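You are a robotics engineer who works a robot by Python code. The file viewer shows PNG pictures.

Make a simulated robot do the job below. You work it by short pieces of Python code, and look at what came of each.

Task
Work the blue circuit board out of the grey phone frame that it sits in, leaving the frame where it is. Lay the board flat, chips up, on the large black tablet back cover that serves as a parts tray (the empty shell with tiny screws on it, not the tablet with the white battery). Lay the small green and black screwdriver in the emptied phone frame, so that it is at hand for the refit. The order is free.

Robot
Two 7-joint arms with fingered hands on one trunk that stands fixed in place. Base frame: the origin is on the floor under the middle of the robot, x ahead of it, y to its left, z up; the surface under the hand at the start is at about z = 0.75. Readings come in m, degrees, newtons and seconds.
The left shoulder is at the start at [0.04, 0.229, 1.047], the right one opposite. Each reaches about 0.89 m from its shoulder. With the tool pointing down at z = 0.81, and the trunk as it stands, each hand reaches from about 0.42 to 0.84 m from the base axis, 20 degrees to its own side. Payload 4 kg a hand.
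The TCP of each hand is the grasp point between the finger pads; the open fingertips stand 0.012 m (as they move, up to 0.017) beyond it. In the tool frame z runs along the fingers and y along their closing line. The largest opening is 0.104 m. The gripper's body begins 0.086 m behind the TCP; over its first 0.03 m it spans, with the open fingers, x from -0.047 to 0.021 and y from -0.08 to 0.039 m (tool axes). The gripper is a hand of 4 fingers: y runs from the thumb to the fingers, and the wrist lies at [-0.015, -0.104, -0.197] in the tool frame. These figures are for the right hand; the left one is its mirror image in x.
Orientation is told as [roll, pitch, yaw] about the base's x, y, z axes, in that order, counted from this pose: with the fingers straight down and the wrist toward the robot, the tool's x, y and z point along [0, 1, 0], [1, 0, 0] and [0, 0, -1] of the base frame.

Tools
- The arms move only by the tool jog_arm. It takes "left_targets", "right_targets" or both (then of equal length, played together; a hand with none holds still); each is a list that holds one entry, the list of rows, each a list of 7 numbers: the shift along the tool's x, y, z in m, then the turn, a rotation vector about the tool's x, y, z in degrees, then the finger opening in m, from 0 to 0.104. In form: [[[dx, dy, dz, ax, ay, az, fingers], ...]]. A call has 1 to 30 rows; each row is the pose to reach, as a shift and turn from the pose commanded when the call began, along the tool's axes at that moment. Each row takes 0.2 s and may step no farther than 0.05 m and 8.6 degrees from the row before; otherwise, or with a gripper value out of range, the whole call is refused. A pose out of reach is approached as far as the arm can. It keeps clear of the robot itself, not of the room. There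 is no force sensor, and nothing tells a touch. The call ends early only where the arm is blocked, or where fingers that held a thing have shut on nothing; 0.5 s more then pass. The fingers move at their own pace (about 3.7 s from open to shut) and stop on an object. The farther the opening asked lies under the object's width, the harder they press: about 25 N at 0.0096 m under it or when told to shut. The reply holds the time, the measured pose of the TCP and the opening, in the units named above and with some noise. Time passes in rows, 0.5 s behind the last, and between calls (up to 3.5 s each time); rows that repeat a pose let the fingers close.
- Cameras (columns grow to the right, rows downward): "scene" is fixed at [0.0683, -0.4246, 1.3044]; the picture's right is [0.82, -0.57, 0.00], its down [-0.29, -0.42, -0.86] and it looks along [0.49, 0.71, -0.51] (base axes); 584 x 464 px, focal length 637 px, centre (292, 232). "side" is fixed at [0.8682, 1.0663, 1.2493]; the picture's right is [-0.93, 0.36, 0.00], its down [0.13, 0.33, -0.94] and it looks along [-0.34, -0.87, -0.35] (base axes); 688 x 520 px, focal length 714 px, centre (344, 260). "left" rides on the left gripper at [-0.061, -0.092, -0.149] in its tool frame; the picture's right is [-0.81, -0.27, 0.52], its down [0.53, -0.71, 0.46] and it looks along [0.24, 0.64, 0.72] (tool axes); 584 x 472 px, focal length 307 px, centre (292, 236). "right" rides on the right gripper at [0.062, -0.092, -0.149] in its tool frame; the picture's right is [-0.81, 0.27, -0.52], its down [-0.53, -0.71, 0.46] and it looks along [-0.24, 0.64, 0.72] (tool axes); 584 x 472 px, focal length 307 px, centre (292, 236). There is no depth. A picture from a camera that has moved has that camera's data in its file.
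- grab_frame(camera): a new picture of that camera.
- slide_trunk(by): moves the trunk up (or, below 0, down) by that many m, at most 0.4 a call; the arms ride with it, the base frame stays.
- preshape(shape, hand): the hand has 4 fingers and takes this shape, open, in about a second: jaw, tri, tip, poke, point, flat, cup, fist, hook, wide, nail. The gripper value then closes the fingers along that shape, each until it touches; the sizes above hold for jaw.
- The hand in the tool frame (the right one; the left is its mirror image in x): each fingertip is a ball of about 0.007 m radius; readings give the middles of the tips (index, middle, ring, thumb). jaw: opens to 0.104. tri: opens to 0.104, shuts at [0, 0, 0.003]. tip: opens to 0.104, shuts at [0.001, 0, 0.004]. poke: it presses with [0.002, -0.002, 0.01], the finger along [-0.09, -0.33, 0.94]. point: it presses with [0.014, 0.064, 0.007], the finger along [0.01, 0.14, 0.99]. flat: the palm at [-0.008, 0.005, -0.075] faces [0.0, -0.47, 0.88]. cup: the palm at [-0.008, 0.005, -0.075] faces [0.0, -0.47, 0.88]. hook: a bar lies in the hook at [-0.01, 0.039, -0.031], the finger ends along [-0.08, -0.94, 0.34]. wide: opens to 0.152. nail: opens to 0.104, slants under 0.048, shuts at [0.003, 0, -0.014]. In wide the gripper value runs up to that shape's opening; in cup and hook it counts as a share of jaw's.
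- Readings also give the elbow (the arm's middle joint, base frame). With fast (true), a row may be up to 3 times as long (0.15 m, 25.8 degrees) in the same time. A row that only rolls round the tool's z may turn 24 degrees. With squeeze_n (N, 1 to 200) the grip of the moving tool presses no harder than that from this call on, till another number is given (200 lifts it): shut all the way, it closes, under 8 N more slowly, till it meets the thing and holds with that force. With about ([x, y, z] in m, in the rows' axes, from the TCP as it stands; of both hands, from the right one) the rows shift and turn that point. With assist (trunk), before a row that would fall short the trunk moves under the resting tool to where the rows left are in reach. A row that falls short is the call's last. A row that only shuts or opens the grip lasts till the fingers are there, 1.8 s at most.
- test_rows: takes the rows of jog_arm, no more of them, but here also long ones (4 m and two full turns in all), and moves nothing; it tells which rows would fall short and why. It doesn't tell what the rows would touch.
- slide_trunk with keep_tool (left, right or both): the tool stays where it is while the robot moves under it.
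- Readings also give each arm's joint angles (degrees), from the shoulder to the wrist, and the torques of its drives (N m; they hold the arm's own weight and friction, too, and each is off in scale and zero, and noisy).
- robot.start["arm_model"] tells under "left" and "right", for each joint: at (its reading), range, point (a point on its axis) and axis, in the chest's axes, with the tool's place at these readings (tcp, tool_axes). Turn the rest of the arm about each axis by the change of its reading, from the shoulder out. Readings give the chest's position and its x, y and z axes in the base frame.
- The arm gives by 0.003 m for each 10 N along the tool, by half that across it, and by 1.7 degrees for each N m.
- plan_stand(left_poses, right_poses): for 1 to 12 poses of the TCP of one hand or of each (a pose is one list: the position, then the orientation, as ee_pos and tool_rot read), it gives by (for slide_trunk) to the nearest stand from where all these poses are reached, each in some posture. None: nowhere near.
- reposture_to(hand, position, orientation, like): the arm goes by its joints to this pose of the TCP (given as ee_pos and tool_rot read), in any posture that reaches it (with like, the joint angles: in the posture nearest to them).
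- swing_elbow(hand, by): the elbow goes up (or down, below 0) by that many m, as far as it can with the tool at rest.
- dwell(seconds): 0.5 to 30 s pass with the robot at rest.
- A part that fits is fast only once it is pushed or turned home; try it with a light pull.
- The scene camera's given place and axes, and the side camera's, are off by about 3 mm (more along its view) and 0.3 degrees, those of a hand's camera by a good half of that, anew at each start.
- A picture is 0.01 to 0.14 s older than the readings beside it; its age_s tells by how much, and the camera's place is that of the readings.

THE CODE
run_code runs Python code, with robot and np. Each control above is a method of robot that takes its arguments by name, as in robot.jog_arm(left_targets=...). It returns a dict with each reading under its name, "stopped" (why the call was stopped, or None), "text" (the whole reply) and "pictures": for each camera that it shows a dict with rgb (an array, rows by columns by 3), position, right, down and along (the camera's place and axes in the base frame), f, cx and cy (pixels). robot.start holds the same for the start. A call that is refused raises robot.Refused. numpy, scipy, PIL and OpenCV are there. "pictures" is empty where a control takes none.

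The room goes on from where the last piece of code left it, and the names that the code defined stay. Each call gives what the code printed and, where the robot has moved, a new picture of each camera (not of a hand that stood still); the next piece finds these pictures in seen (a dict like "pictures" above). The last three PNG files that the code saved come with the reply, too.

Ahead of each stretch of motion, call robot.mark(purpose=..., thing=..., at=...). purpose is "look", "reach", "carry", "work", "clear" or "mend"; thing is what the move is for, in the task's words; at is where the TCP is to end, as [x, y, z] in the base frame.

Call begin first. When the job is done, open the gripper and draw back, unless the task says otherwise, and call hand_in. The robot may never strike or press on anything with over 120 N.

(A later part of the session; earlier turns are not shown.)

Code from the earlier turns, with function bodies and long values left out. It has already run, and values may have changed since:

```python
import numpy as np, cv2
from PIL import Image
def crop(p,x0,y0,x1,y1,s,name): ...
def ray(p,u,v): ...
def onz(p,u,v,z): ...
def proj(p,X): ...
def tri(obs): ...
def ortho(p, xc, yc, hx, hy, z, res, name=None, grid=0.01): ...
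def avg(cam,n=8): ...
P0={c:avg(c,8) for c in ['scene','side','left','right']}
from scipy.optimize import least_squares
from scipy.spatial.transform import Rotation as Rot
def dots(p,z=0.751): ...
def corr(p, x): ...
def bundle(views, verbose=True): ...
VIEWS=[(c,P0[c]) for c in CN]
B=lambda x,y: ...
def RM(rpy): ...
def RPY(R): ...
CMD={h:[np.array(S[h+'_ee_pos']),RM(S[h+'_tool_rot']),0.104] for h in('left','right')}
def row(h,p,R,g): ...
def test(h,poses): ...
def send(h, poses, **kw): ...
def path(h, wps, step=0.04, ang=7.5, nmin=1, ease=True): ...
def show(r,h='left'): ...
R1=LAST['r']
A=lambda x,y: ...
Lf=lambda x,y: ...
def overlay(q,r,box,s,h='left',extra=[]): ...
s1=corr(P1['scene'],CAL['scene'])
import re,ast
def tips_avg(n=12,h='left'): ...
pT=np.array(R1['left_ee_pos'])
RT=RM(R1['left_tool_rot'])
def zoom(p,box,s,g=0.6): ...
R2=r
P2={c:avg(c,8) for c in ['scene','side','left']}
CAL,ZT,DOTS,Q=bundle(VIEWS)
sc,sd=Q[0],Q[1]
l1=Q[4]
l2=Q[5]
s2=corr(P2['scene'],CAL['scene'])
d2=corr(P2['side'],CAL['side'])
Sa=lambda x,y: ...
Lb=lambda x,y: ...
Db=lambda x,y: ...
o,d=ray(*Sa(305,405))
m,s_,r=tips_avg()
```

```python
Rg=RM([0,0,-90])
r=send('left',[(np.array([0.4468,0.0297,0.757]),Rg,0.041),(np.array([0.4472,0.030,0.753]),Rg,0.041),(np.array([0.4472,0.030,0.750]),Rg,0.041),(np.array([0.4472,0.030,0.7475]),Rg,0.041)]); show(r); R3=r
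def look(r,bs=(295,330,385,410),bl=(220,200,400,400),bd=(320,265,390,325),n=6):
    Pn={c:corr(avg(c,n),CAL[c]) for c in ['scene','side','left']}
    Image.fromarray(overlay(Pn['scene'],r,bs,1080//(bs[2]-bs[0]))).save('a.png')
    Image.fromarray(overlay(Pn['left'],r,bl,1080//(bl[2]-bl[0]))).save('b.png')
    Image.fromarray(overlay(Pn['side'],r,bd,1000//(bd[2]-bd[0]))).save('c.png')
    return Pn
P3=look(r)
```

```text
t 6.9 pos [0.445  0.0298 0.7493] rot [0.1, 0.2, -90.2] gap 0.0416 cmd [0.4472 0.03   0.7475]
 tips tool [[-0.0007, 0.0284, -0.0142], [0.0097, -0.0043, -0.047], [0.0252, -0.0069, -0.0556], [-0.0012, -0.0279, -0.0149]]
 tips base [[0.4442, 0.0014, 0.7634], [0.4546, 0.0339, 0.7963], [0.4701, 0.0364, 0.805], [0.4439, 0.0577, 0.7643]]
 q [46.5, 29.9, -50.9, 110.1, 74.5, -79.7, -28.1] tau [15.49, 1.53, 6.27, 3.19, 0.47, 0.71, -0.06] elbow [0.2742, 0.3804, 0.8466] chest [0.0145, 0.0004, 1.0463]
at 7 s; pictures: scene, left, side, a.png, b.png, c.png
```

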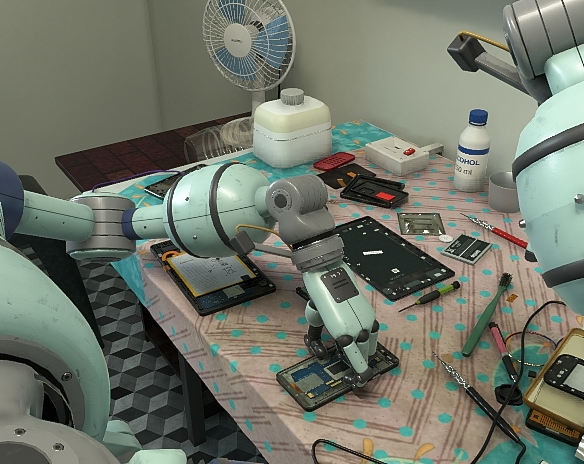

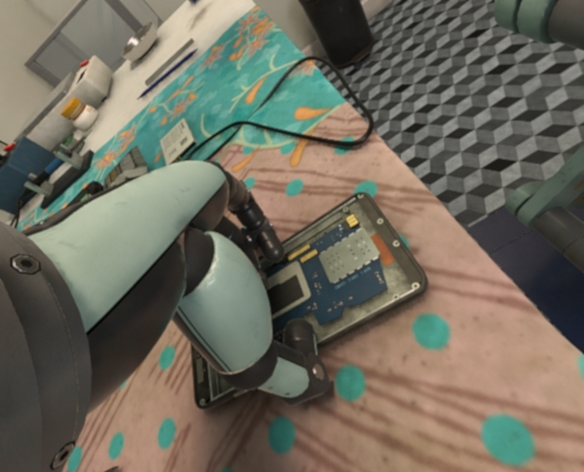

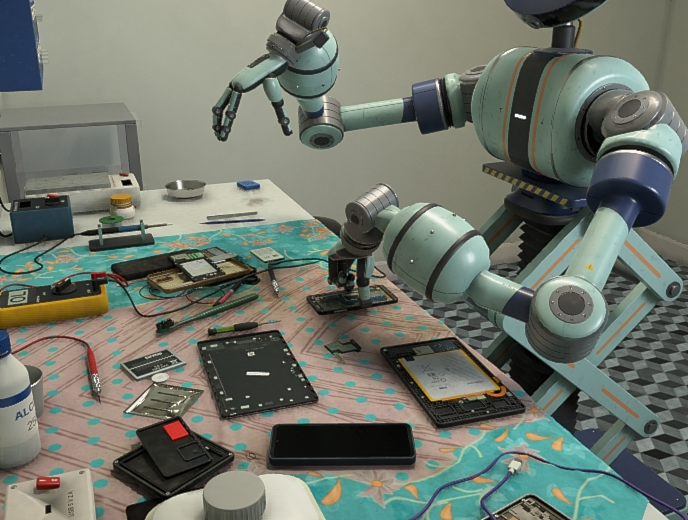

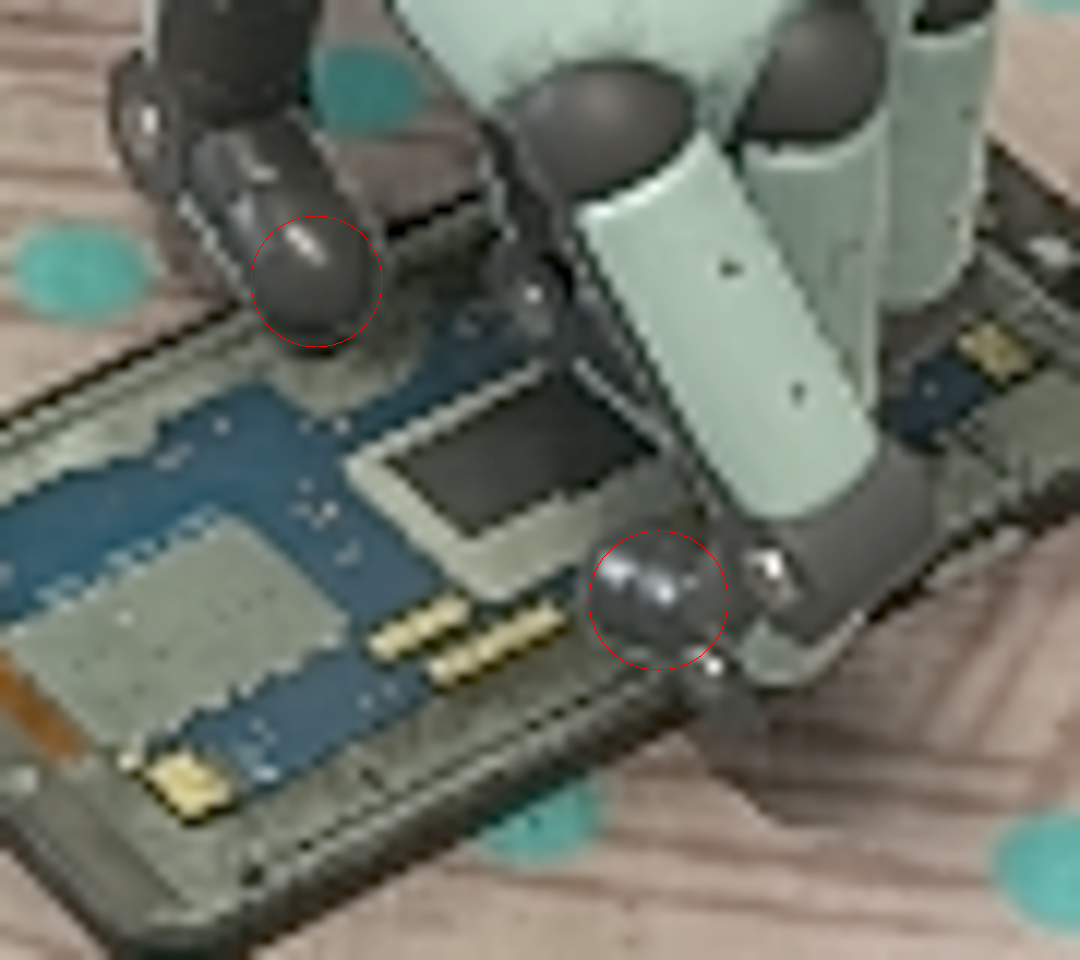

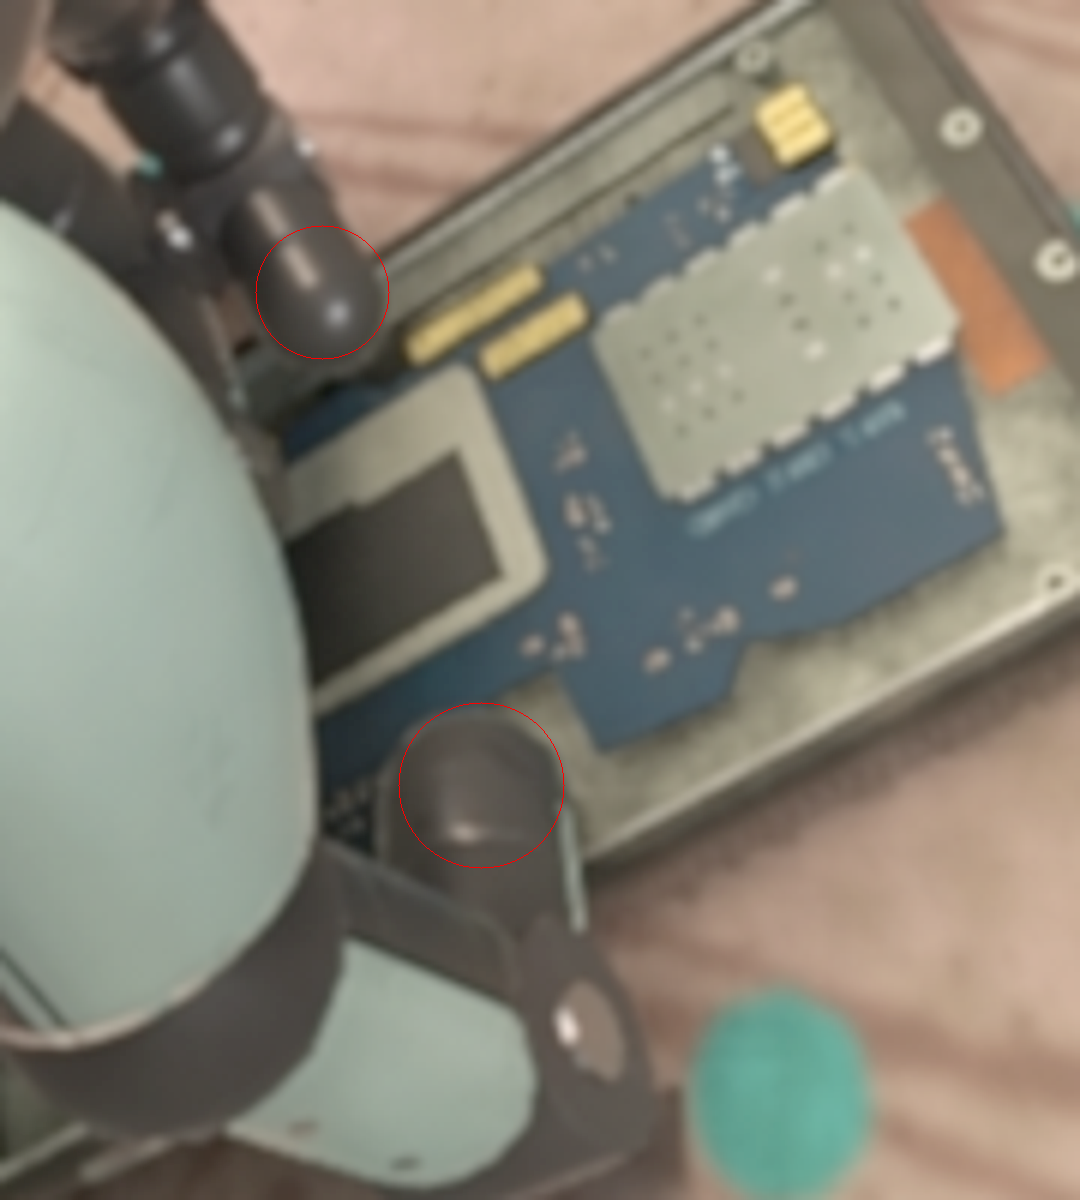

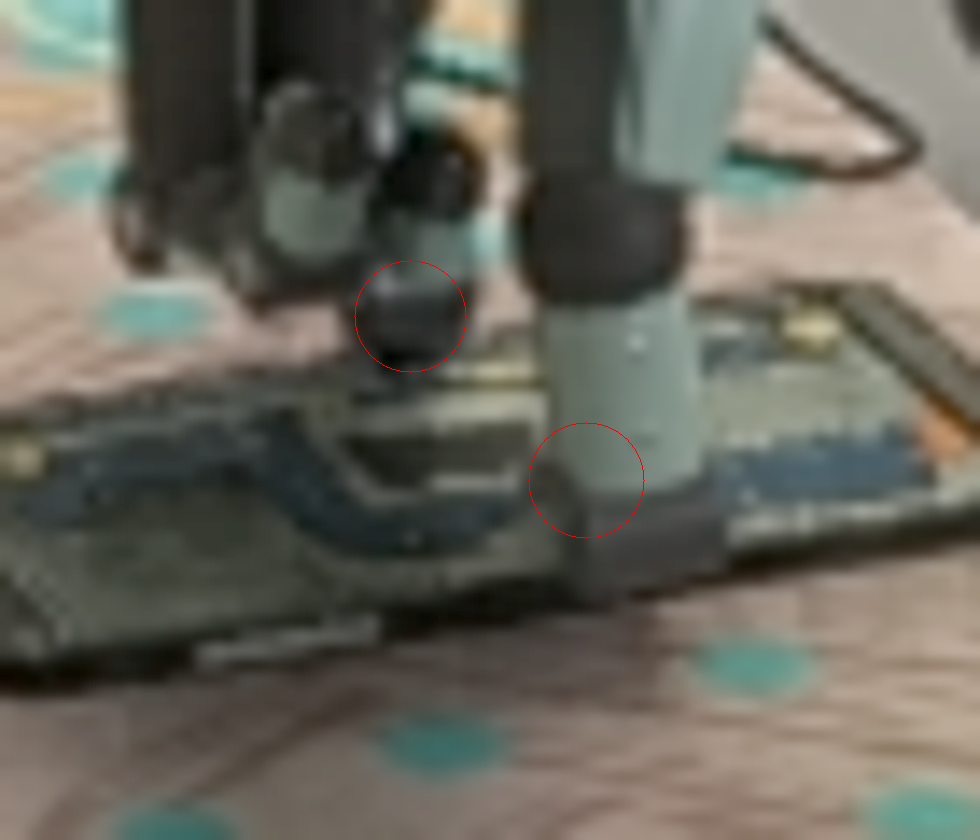

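```python
p=np.array([0.4472,0.030,0.7468])
r=send('left',[(p,Rg,0.0),(p,Rg,0.0)],squeeze_n=5); show(r); R4=r; print(r['text'][-300:])
P4=look(r)
```

```text
t 9.4 pos [0.4457 0.0292 0.7485] rot [0.1, 0.2, -90.2] gap 0.0299 cmd [0.4472 0.03   0.7468]
 tips tool [[-0.0017, 0.0223, -0.0143], [0.0087, -0.0038, -0.055], [0.0248, -0.0057, -0.0635], [-0.0021, -0.0199, -0.0163]]
 tips base [[0.4439, 0.0069, 0.7627], [0.4543, 0.0328, 0.8035], [0.4704, 0.0346, 0.8121], [0.4436, 0.0491, 0.7649]]
 q [46.5, 29.8, -51.0, 110.0, 74.4, -79.7, -28.2] tau [15.87, 0.69, 6.6, 2.82, 0.52, 0.58, 0.1] elbow [0.2742, 0.3804, 0.8466] chest [0.0144, 0.0004, 1.0463]
0, 4.63, 0.57, -0.44, 0.28, 0.17]
right_elbow: [0.3431, -0.3819, 0.9889]
left joints allow a turn about the tool's z of: [160.0, -100.0]
trunk travel left (down, up): [-0.252, 0.255]
chest position: [0.0144, 0.0004, 1.0463]
chest axes: [[0.9999, 0.0, -0.0135], [0.0, 1.0, 0.0], [0.0135, 0.0, 0.9999]]
at 9 s; pictures: scene, left, side, a.png, b.png, c.png
```

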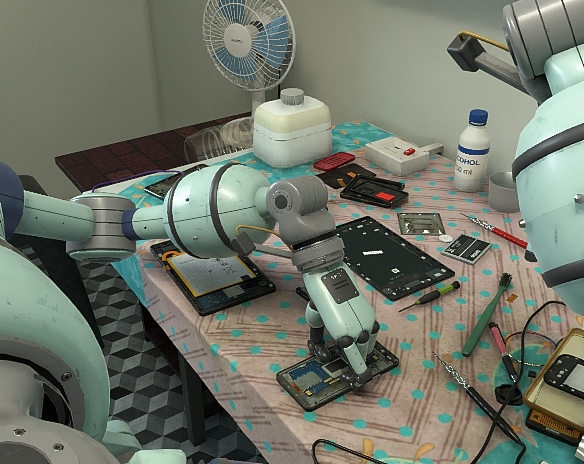

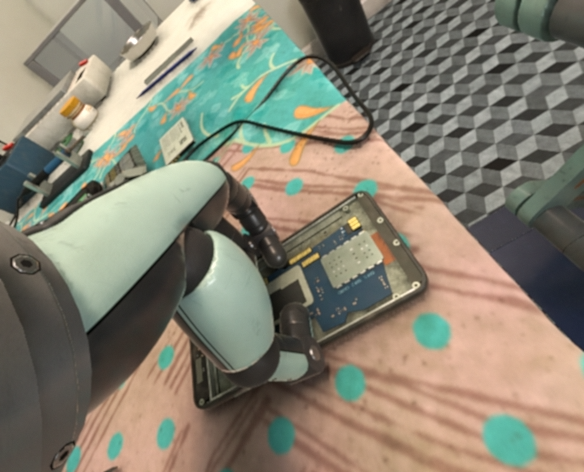

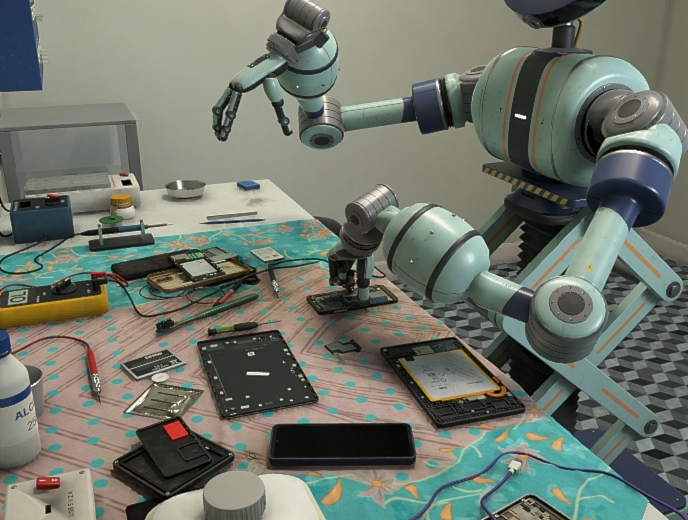

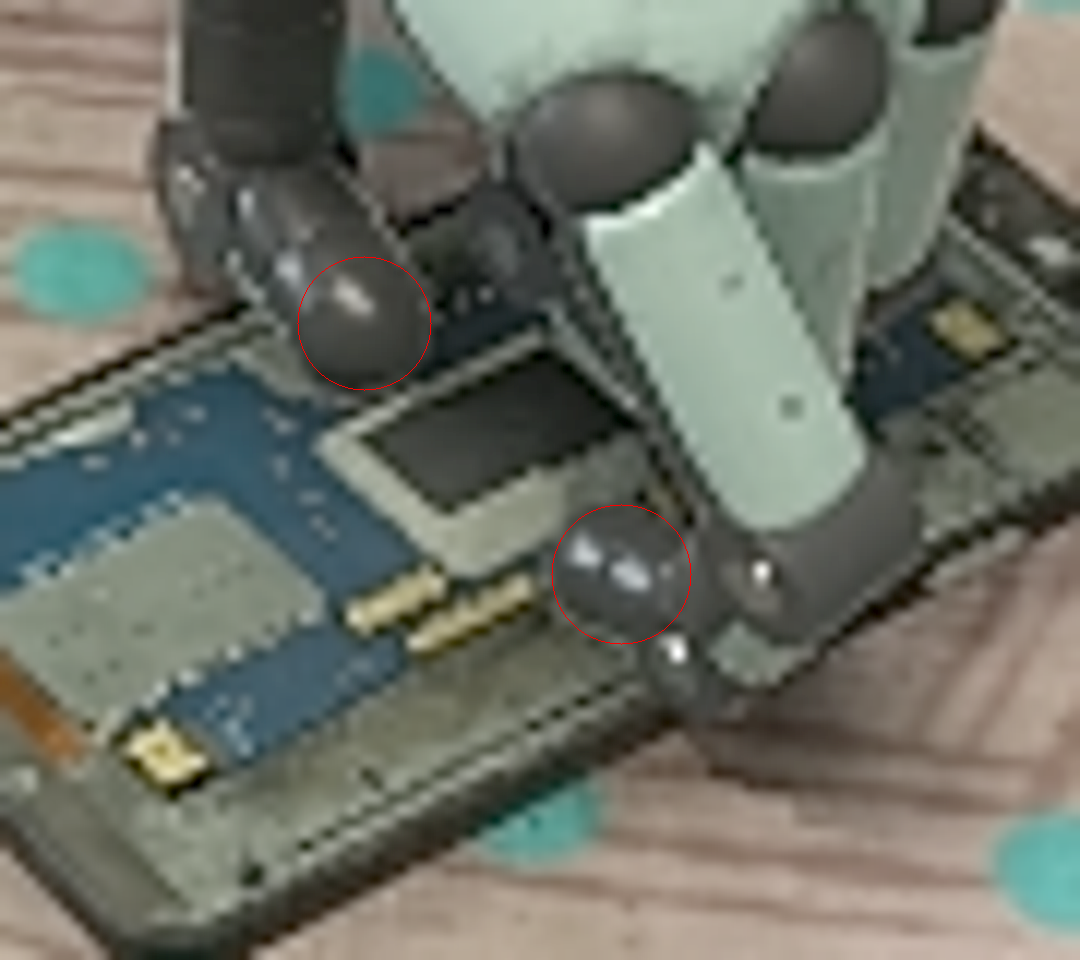

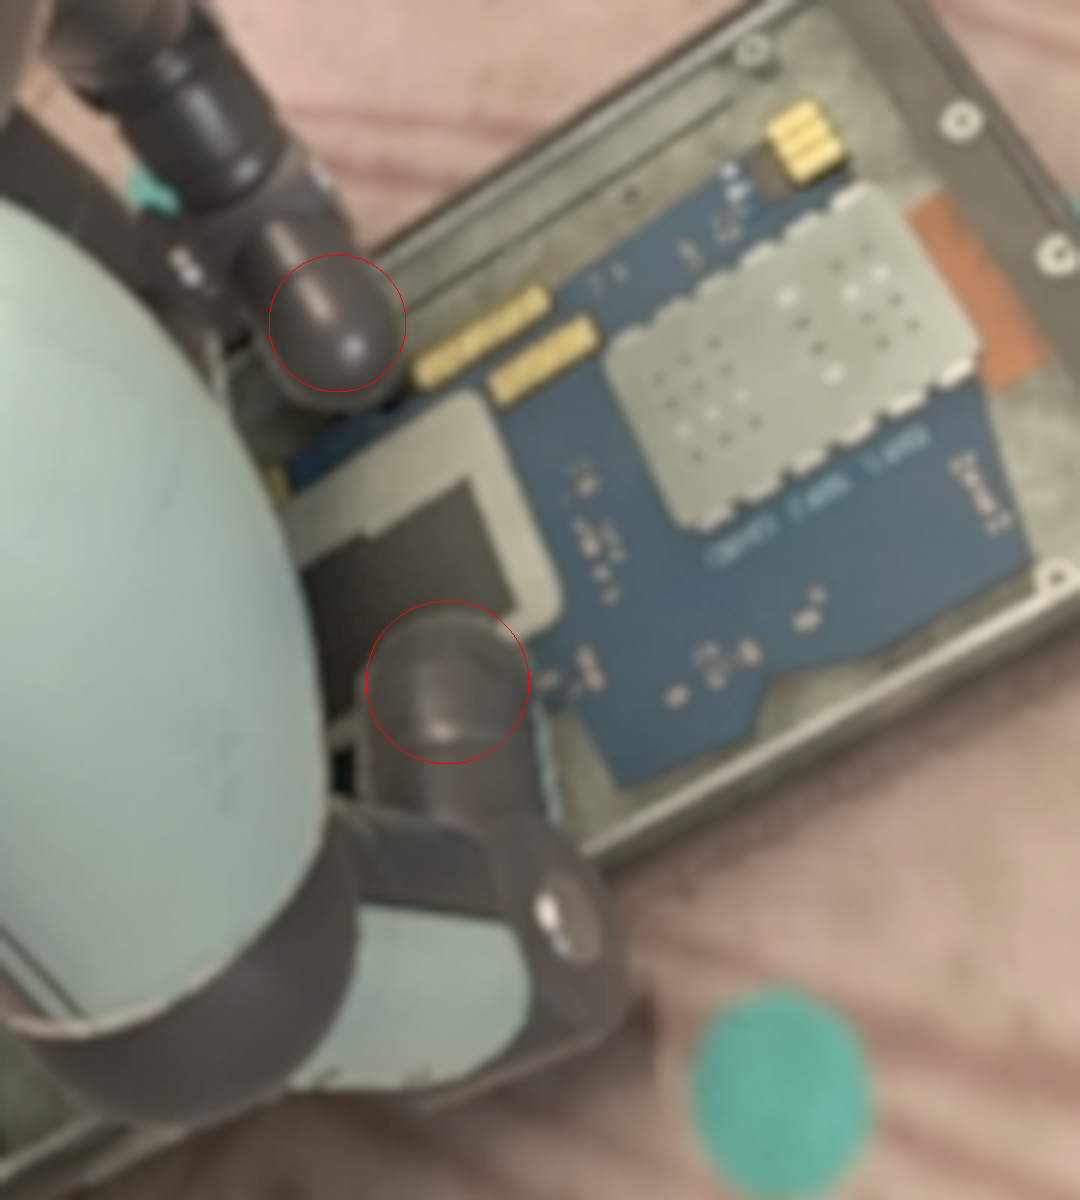

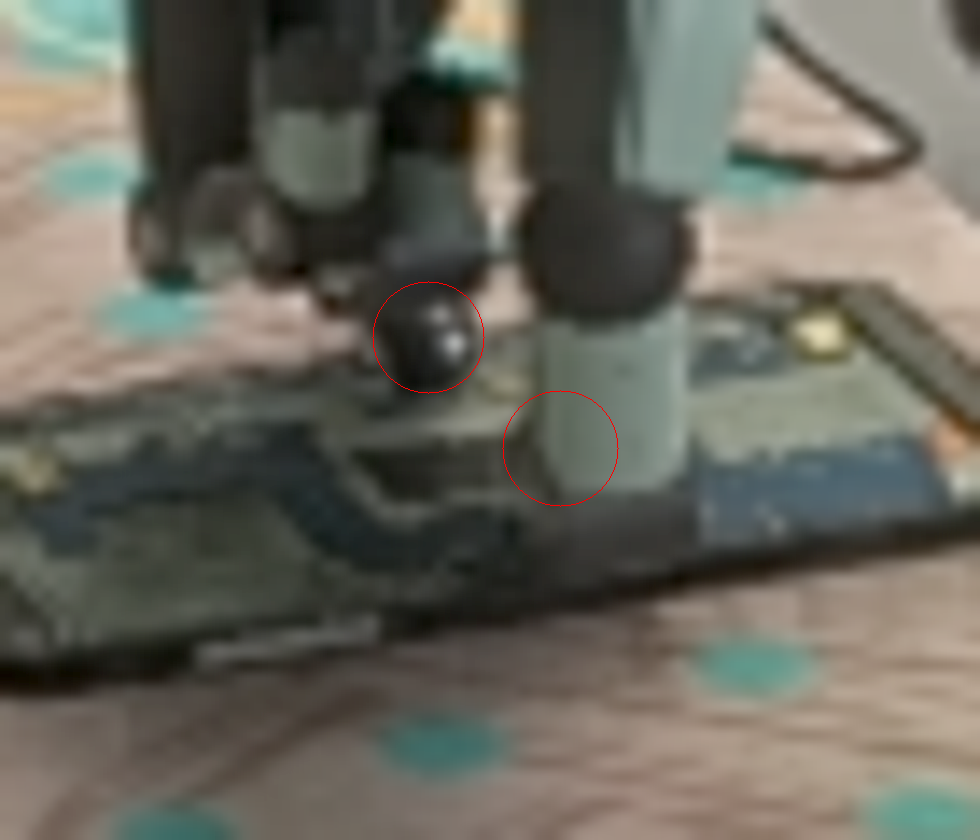

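```python
def reg(p,cam):
    # fit a hand picture's pose on the known dots
    D=dots(p,ZT); X=[];U=[]
    for d in D:
        dd=np.linalg.norm(DOTS-d[2:4],axis=1)
        if dd.min()<0.006: X.append(np.r_[DOTS[dd.argmin()],ZT]);U.append(d[:2])
    X=np.array(X);U=np.array(U); sg=np.array([.0005]*3+[np.radians(.12)]*3)
    s=least_squares(lambda x:np.r_[x,((proj(corr(p,x*sg),X)-U)/0.2).ravel()],np.zeros(6),loss='soft_l1',f_scale=2)
    print('reg',len(X),s.x*sg)
    return corr(p,s.x*sg)
P4b={c:corr(avg(c,6),CAL[c]) for c in ['scene','side','left']}
print('change since', np.abs(P4b['left']['rgb'].astype(int)-P4['left']['rgb']).max())
l3=reg(P3['left'],'left'); l4=reg(P4['left'],'left')
for nm,s_,l_,lst in [('before',P3['scene'],l3,[('thumb ball',(316,280),(470,797)),('index ball',(645,585),(325,298)),('notch corner',(258,377),(603,752)),('chip c',(470,541),(458,449)),('chip c1',(385,458),(503,576))]),
   ('after',P4['scene'],l4,[('thumb ball',(362,322),(441,692)),('thumb pin',(184,205),(568,918)),('index ball',(610,566),(337,335)),('index pin',(674,652),(325,180)),('notch corner',(229,358),(625,790)),('chip c',(447,516),(471,477)),('chip c1',(358,437),(517,607))])]:
    for n,a,b in lst: print(nm,n,*tri([(s_,295+a[0]/12,330+a[1]/12),(l_,220+b[0]/6,200+b[1]/6)]))
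Image.fromarray(np.hstack([zoom(P3['scene'],(305,340,340,375),20,0.5),zoom(P4b['scene'],(305,340,340,375),20,0.5)])).save('a.png')
Image.fromarray(np.hstack([zoom(P3['left'],(255,235,300,280),15,0.5),zoom(P4b['left'],(255,235,300,280),15,0.5)])).save('b.png')
Image.fromarray(np.hstack([zoom(P4['left'],(250,220,340,380),7,0.6),zoom(P4b['left'],(250,220,340,380),7,0.6)])).save('c.png')
```

```text
change since 3
reg 9 [ 0.0001 -0.      0.0003  0.0013  0.0014  0.0005]
reg 9 [ 0.0002 -0.0006 -0.0003  0.0018  0.0008  0.0005]
before thumb ball [0.4444 0.058  0.7642] [0.00033698566638890157, 0.00033698566638907287]
before index ball [0.4434 0.0029 0.7644] [0.00025102072710248376, 0.0002510207271025235]
before notch corner [0.4354 0.0565 0.7562] [0.00015738982801119248, 0.00015738982801123455]
before chip c [0.4376 0.0231 0.758 ] [1.8445346113062033e-05, 1.8445346113048456e-05]
before chip c1 [0.4378 0.0377 0.758 ] [9.884247869159336e-05, 9.884247869136367e-05]
after thumb ball [0.4436 0.0491 0.7652] [0.00020530004979186145, 0.00020530004979194482]
after thumb pin [0.4379 0.0723 0.7676] [0.0005439273615249426, 0.0005439273615250683]
after index ball [0.4434 0.0079 0.7634] [0.00010139861425211387, 0.00010139861425212983]
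after index pin [ 0.4381 -0.0079  0.7668] [0.00030864620818032165, 0.0003086462081804534]
after notch corner [0.4347 0.0606 0.7562] [0.0001086710901299597, 0.00010867109013032683]
after chip c [0.4375 0.0271 0.7581] [0.0002739422627425822, 0.000273942262742615]
after chip c1 [0.4374 0.0417 0.7581] [3.417757668018294e-05, 3.4177576680282765e-05]
at 9 s; pictures: a.png, b.png, c.png
```

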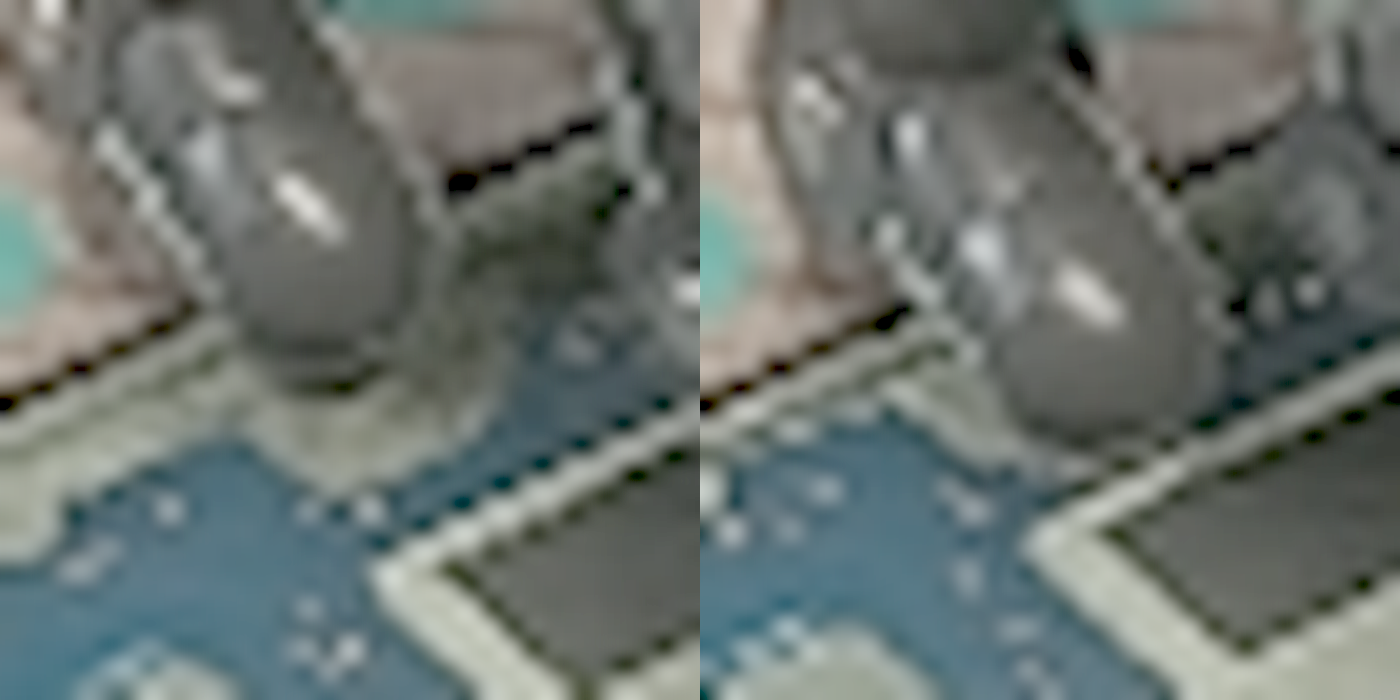

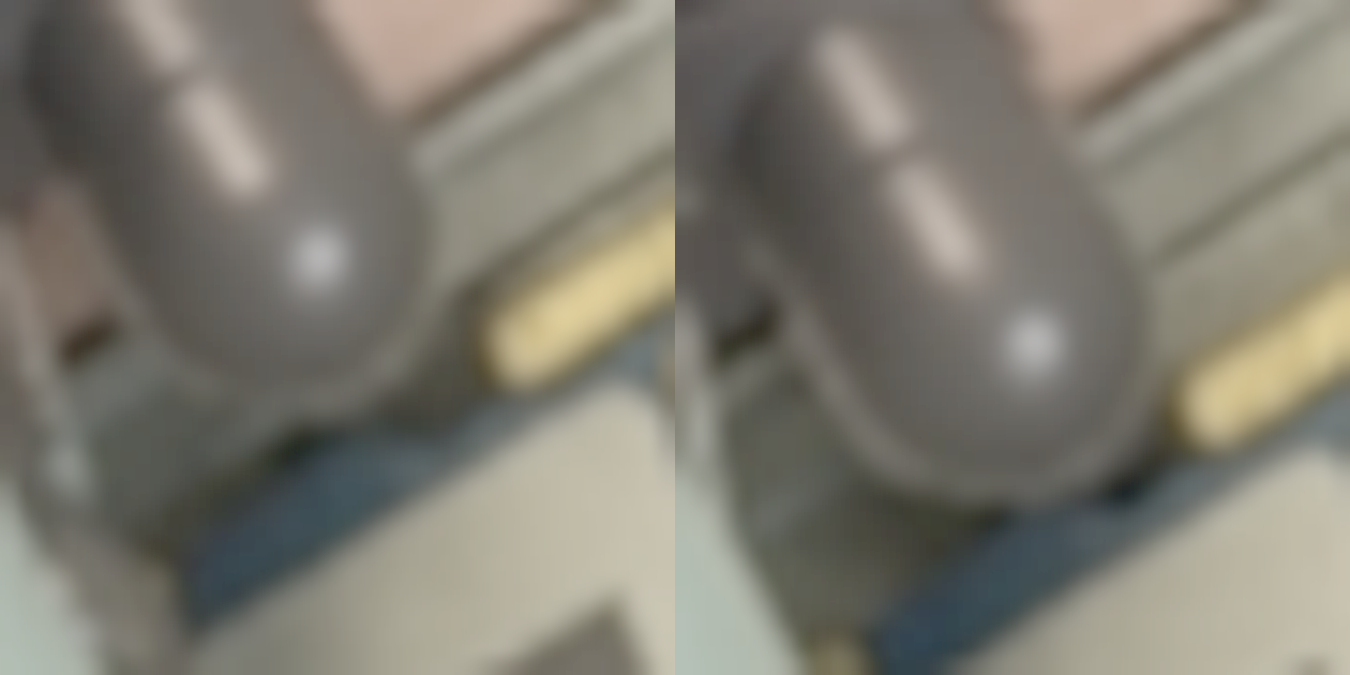

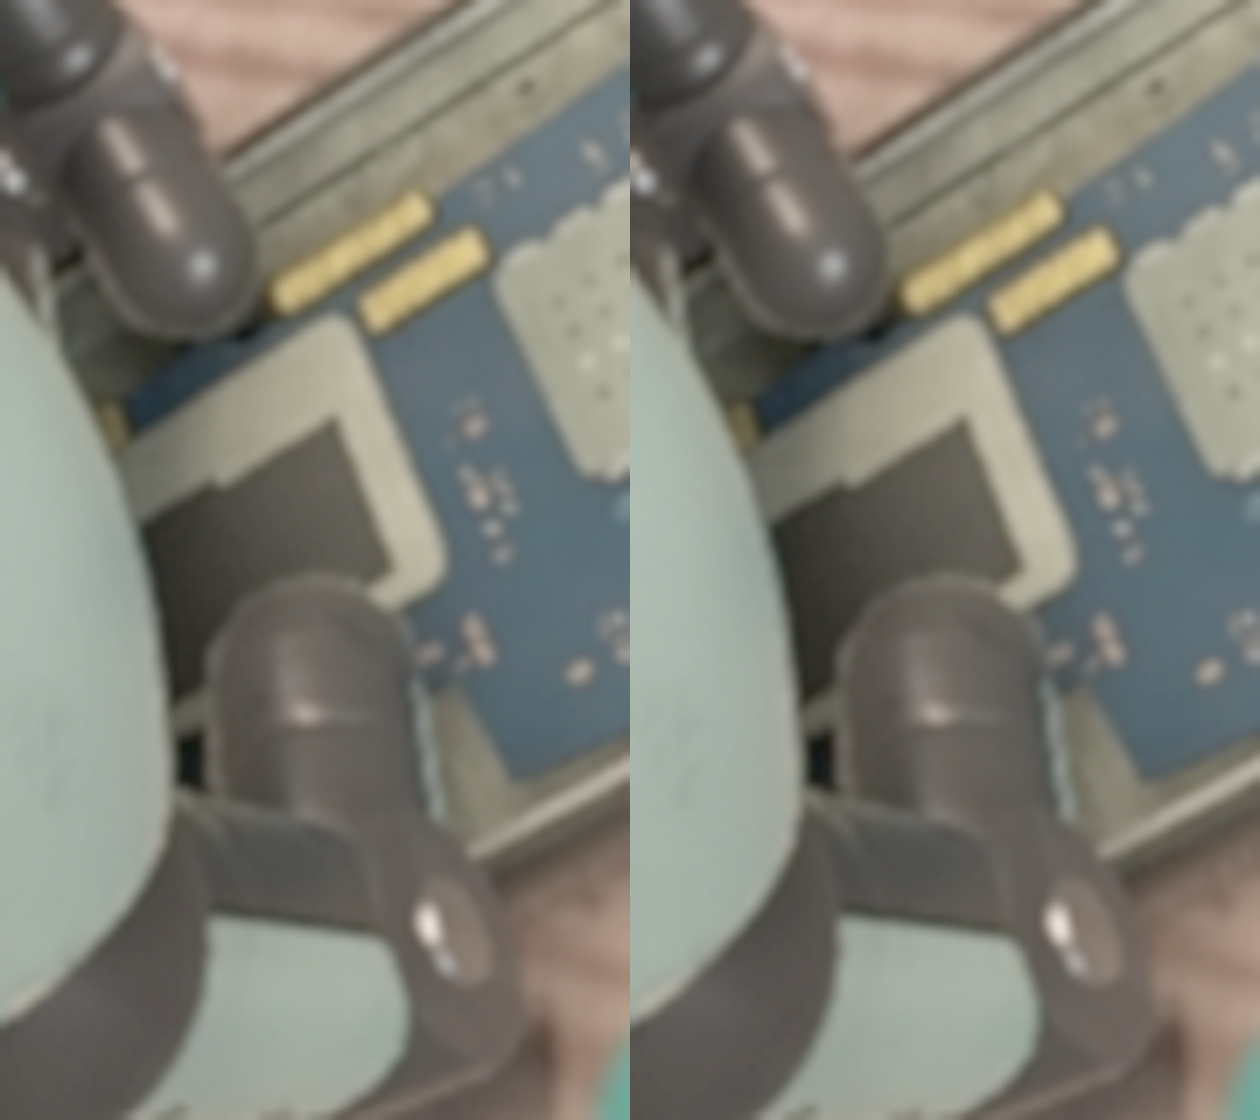

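```python
robot.mark(purpose='carry',thing='blue circuit board',at=[0.447,0.030,0.770])
r=send('left',[(np.array([0.4468,0.030,z]),Rg,0.0) for z in (0.751,0.757,0.764,0.770)],squeeze_n=5); show(r); R5=r
P5=look(r,bs=(270,315,405,420),bl=(200,190,440,420),bd=(300,255,405,325))
```

```text
t 10.6 pos [0.4456 0.0306 0.7704] rot [0.1, 0.2, -90.2] gap 0.0295 cmd [0.4468 0.03   0.77  ]
 tips tool [[-0.0017, 0.0223, -0.0143], [0.009, -0.0032, -0.056], [0.0248, -0.0057, -0.0635], [-0.0022, -0.0202, -0.0146]]
 tips base [[0.4438, 0.0083, 0.7846], [0.4545, 0.0336, 0.8264], [0.4703, 0.036, 0.834], [0.4434, 0.0508, 0.7851]]
 q [48.5, 29.7, -50.1, 111.1, 75.9, -81.5, -26.2] tau [16.86, 0.55, 7.37, 3.05, 0.72, 0.7, 0.2] elbow [0.286, 0.3811, 0.8554] chest [0.0146, 0.0004, 1.0463]
at 11 s; pictures: scene, left, side, a.png, b.png, c.png
```

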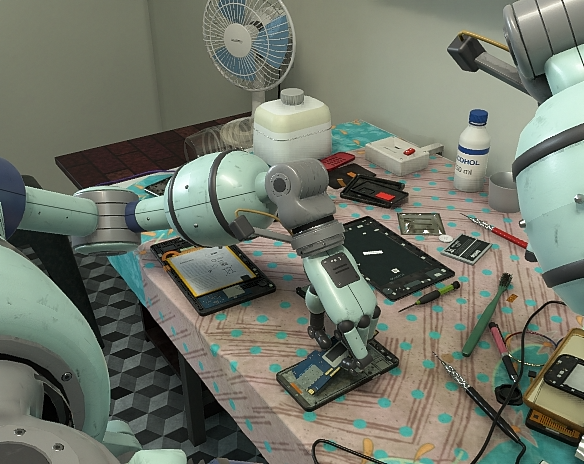

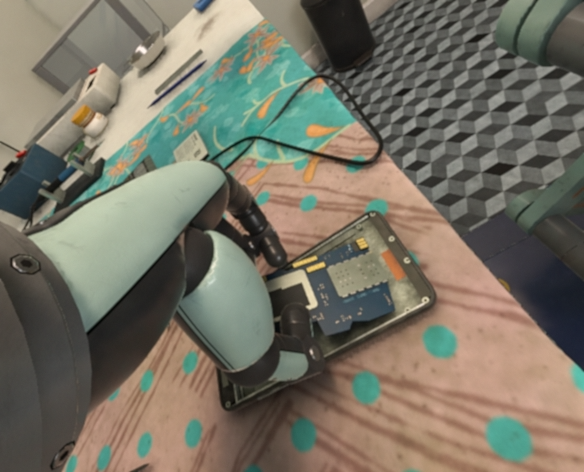

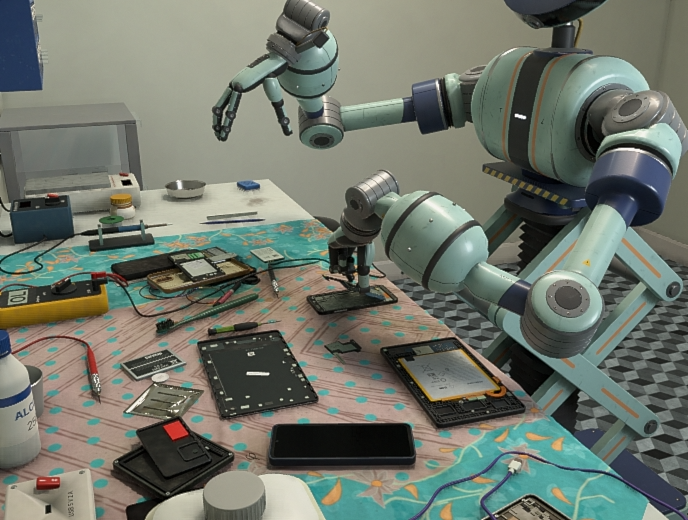

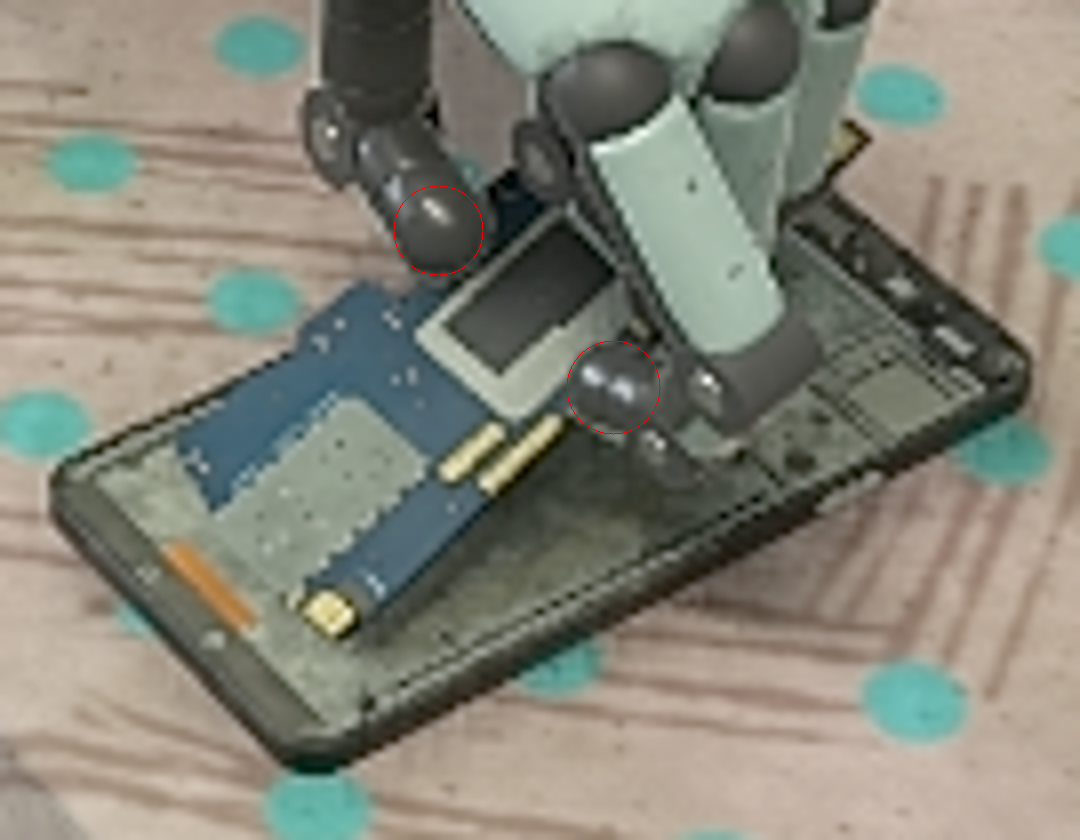

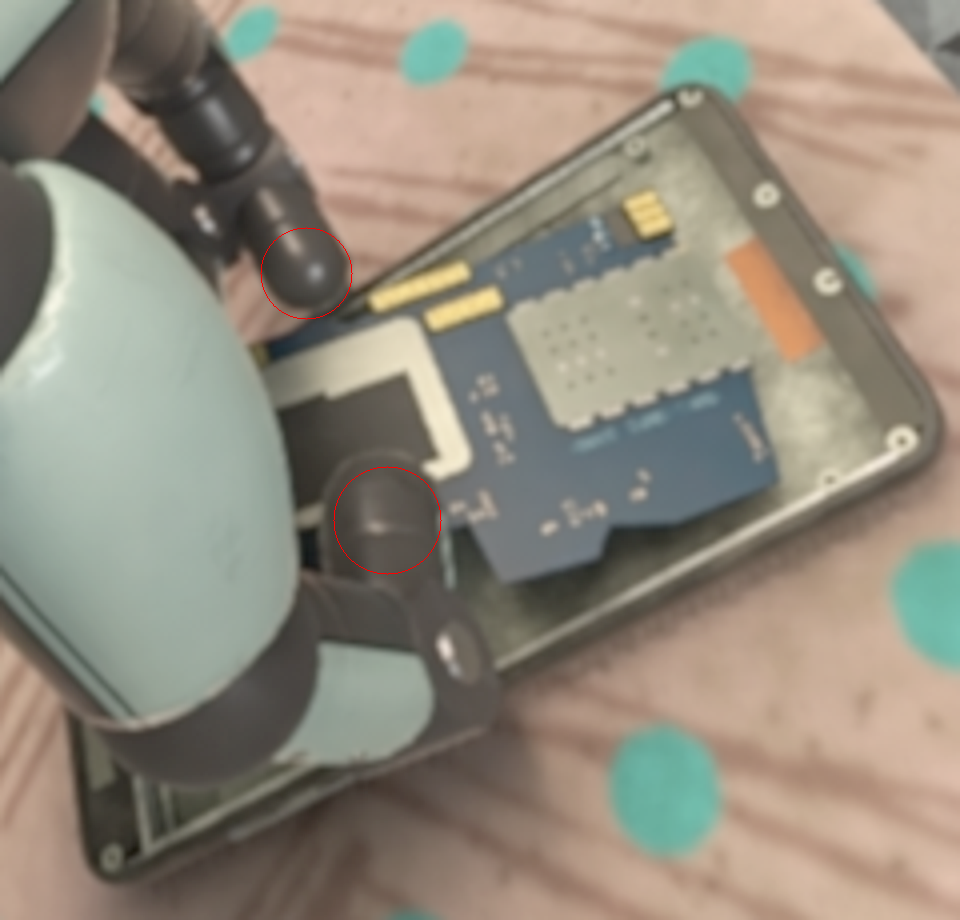

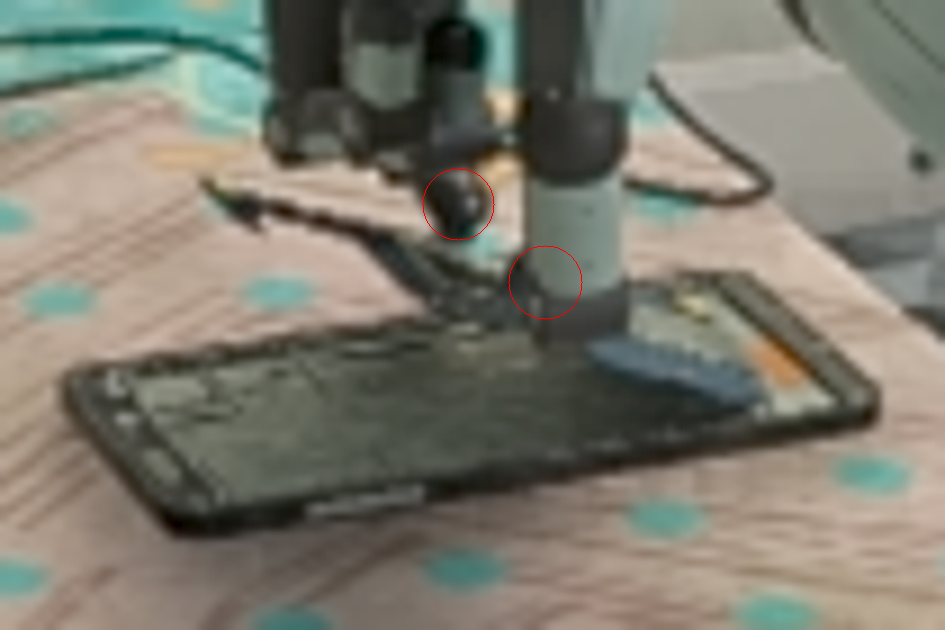

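```python
l5=reg(P5['left'],'left'); s5=P5['scene']
# board model from the picture taken before the grip
L3=lambda x,y,z:onz(l3,220+x/6,200+y/6,z)
BM={'notch corner':L3(603,752,0.756),'near corner':L3(1003,536,0.756),'chip c':L3(458,449,0.758),'chip c1':L3(503,576,0.758),'gold near':L3(792,124,0.7583),'gold long':L3(474,314,0.758),'gold short':L3(533,336,0.758),'kink':L3(750,640,0.756),'sim c':L3(590,322,0.7577)}
print(BM)
def fitboard(obs,x0=np.zeros(6),c=np.array([0.4435,0.028,0.756])):
    def T(x,X): return Rot.from_rotvec(x[3:]).apply(X-c)+c+x[:3]
    s=least_squares(lambda x:np.concatenate([proj(p,T(x,BM[k]))-uv for k,p,uv in obs]),x0)
    print('shift',s.x[:3],'rot',np.degrees(s.x[3:]),'rms',np.sqrt(np.mean(s.fun**2)))
    return s.x,(lambda X:T(s.x,np.array(X))),(lambda X:Rot.from_rotvec(s.x[3:]).inv().apply(np.array(X)-c-s.x[:3])+c)
ol=[('notch corner',507,584),('near corner',780,483),('chip c',404,373),('chip c1',440,460),('gold near',647,214),('gold long',421,286),('gold short',464,309),('kink',611,524),('sim c',506,308)]
os_=[('notch corner',360,278),('near corner',172,437),('chip c',500,376),('chip c1',443,322),('gold near',329,611),('gold long',522,452),('gold short',471,451)]
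obs=[(k,l5,np.array([200+x/4,190+y/4])) for k,x,y in ol]+[(k,s5,np.array([270+x/8,315+y/8])) for k,x,y in os_]
x5,T5,Ti5=fitboard(obs)
tb=tri([(s5,270+445/8,315+225/8),(l5,200+382/4,190+507/4)]); ib=tri([(s5,270+610/8,315+380/8),(l5,200+305/4,190+268/4)])
print(tb,ib); print('balls in board frame',Ti5(tb[0]),Ti5(ib[0]))
print('nails in board frame',Ti5(tb[0]+[0,-0.0048,-0.008]),Ti5(ib[0]+[0,0.0035,-0.008]))
print('near end top',T5([0.391,0.03,0.756]),'far end',T5([0.505,0.02,0.756]))
Image.fromarray(zoom(P5['side'],(330,262,380,298),22,0.5)).save('a.png')
Image.fromarray(zoom(P5['scene'],(305,325,360,375),20,0.5)).save('b.png')
Image.fromarray(zoom(P5['left'],(250,235,330,345),10,0.5)).save('c.png')
```

```text
reg 12 [-0.0003  0.0006  0.0003  0.0009  0.0017  0.001 ]
{'notch corner': array([0.4353, 0.0564, 0.756 ]), 'near corner': array([0.3968, 0.0571, 0.756 ]), 'chip c': array([0.4375, 0.0231, 0.758 ]), 'chip c1': array([0.4377, 0.0378, 0.758 ]), 'gold near': array([0.3943, 0.0119, 0.7583]), 'gold long': array([0.431 , 0.0102, 0.758 ]), 'gold short': array([0.4261, 0.0165, 0.758 ]), 'kink': array([0.4194, 0.0541, 0.756 ]), 'sim c': array([0.4204, 0.0185, 0.7577])}
shift [0.0004 0.0042 0.0201] rot [ -1.4527 -22.3141   0.6056] rms 0.22656668265194563
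(array([0.4435, 0.0497, 0.7866]), [0.0003651330141425892, 0.00036513301414246825]) (array([0.4434, 0.0088, 0.7858]), [8.282266963554427e-05, 8.28226696354542e-05])
balls in board frame [0.4474 0.0451 0.7663] [0.4464 0.0043 0.7647]
nails in board frame [0.4443 0.0406 0.7588] [0.4434 0.008  0.7574]
near end top [0.3953 0.0334 0.7561] far end [0.5008 0.0252 0.7996]
at 11 s; pictures: a.png, b.png, c.png
```

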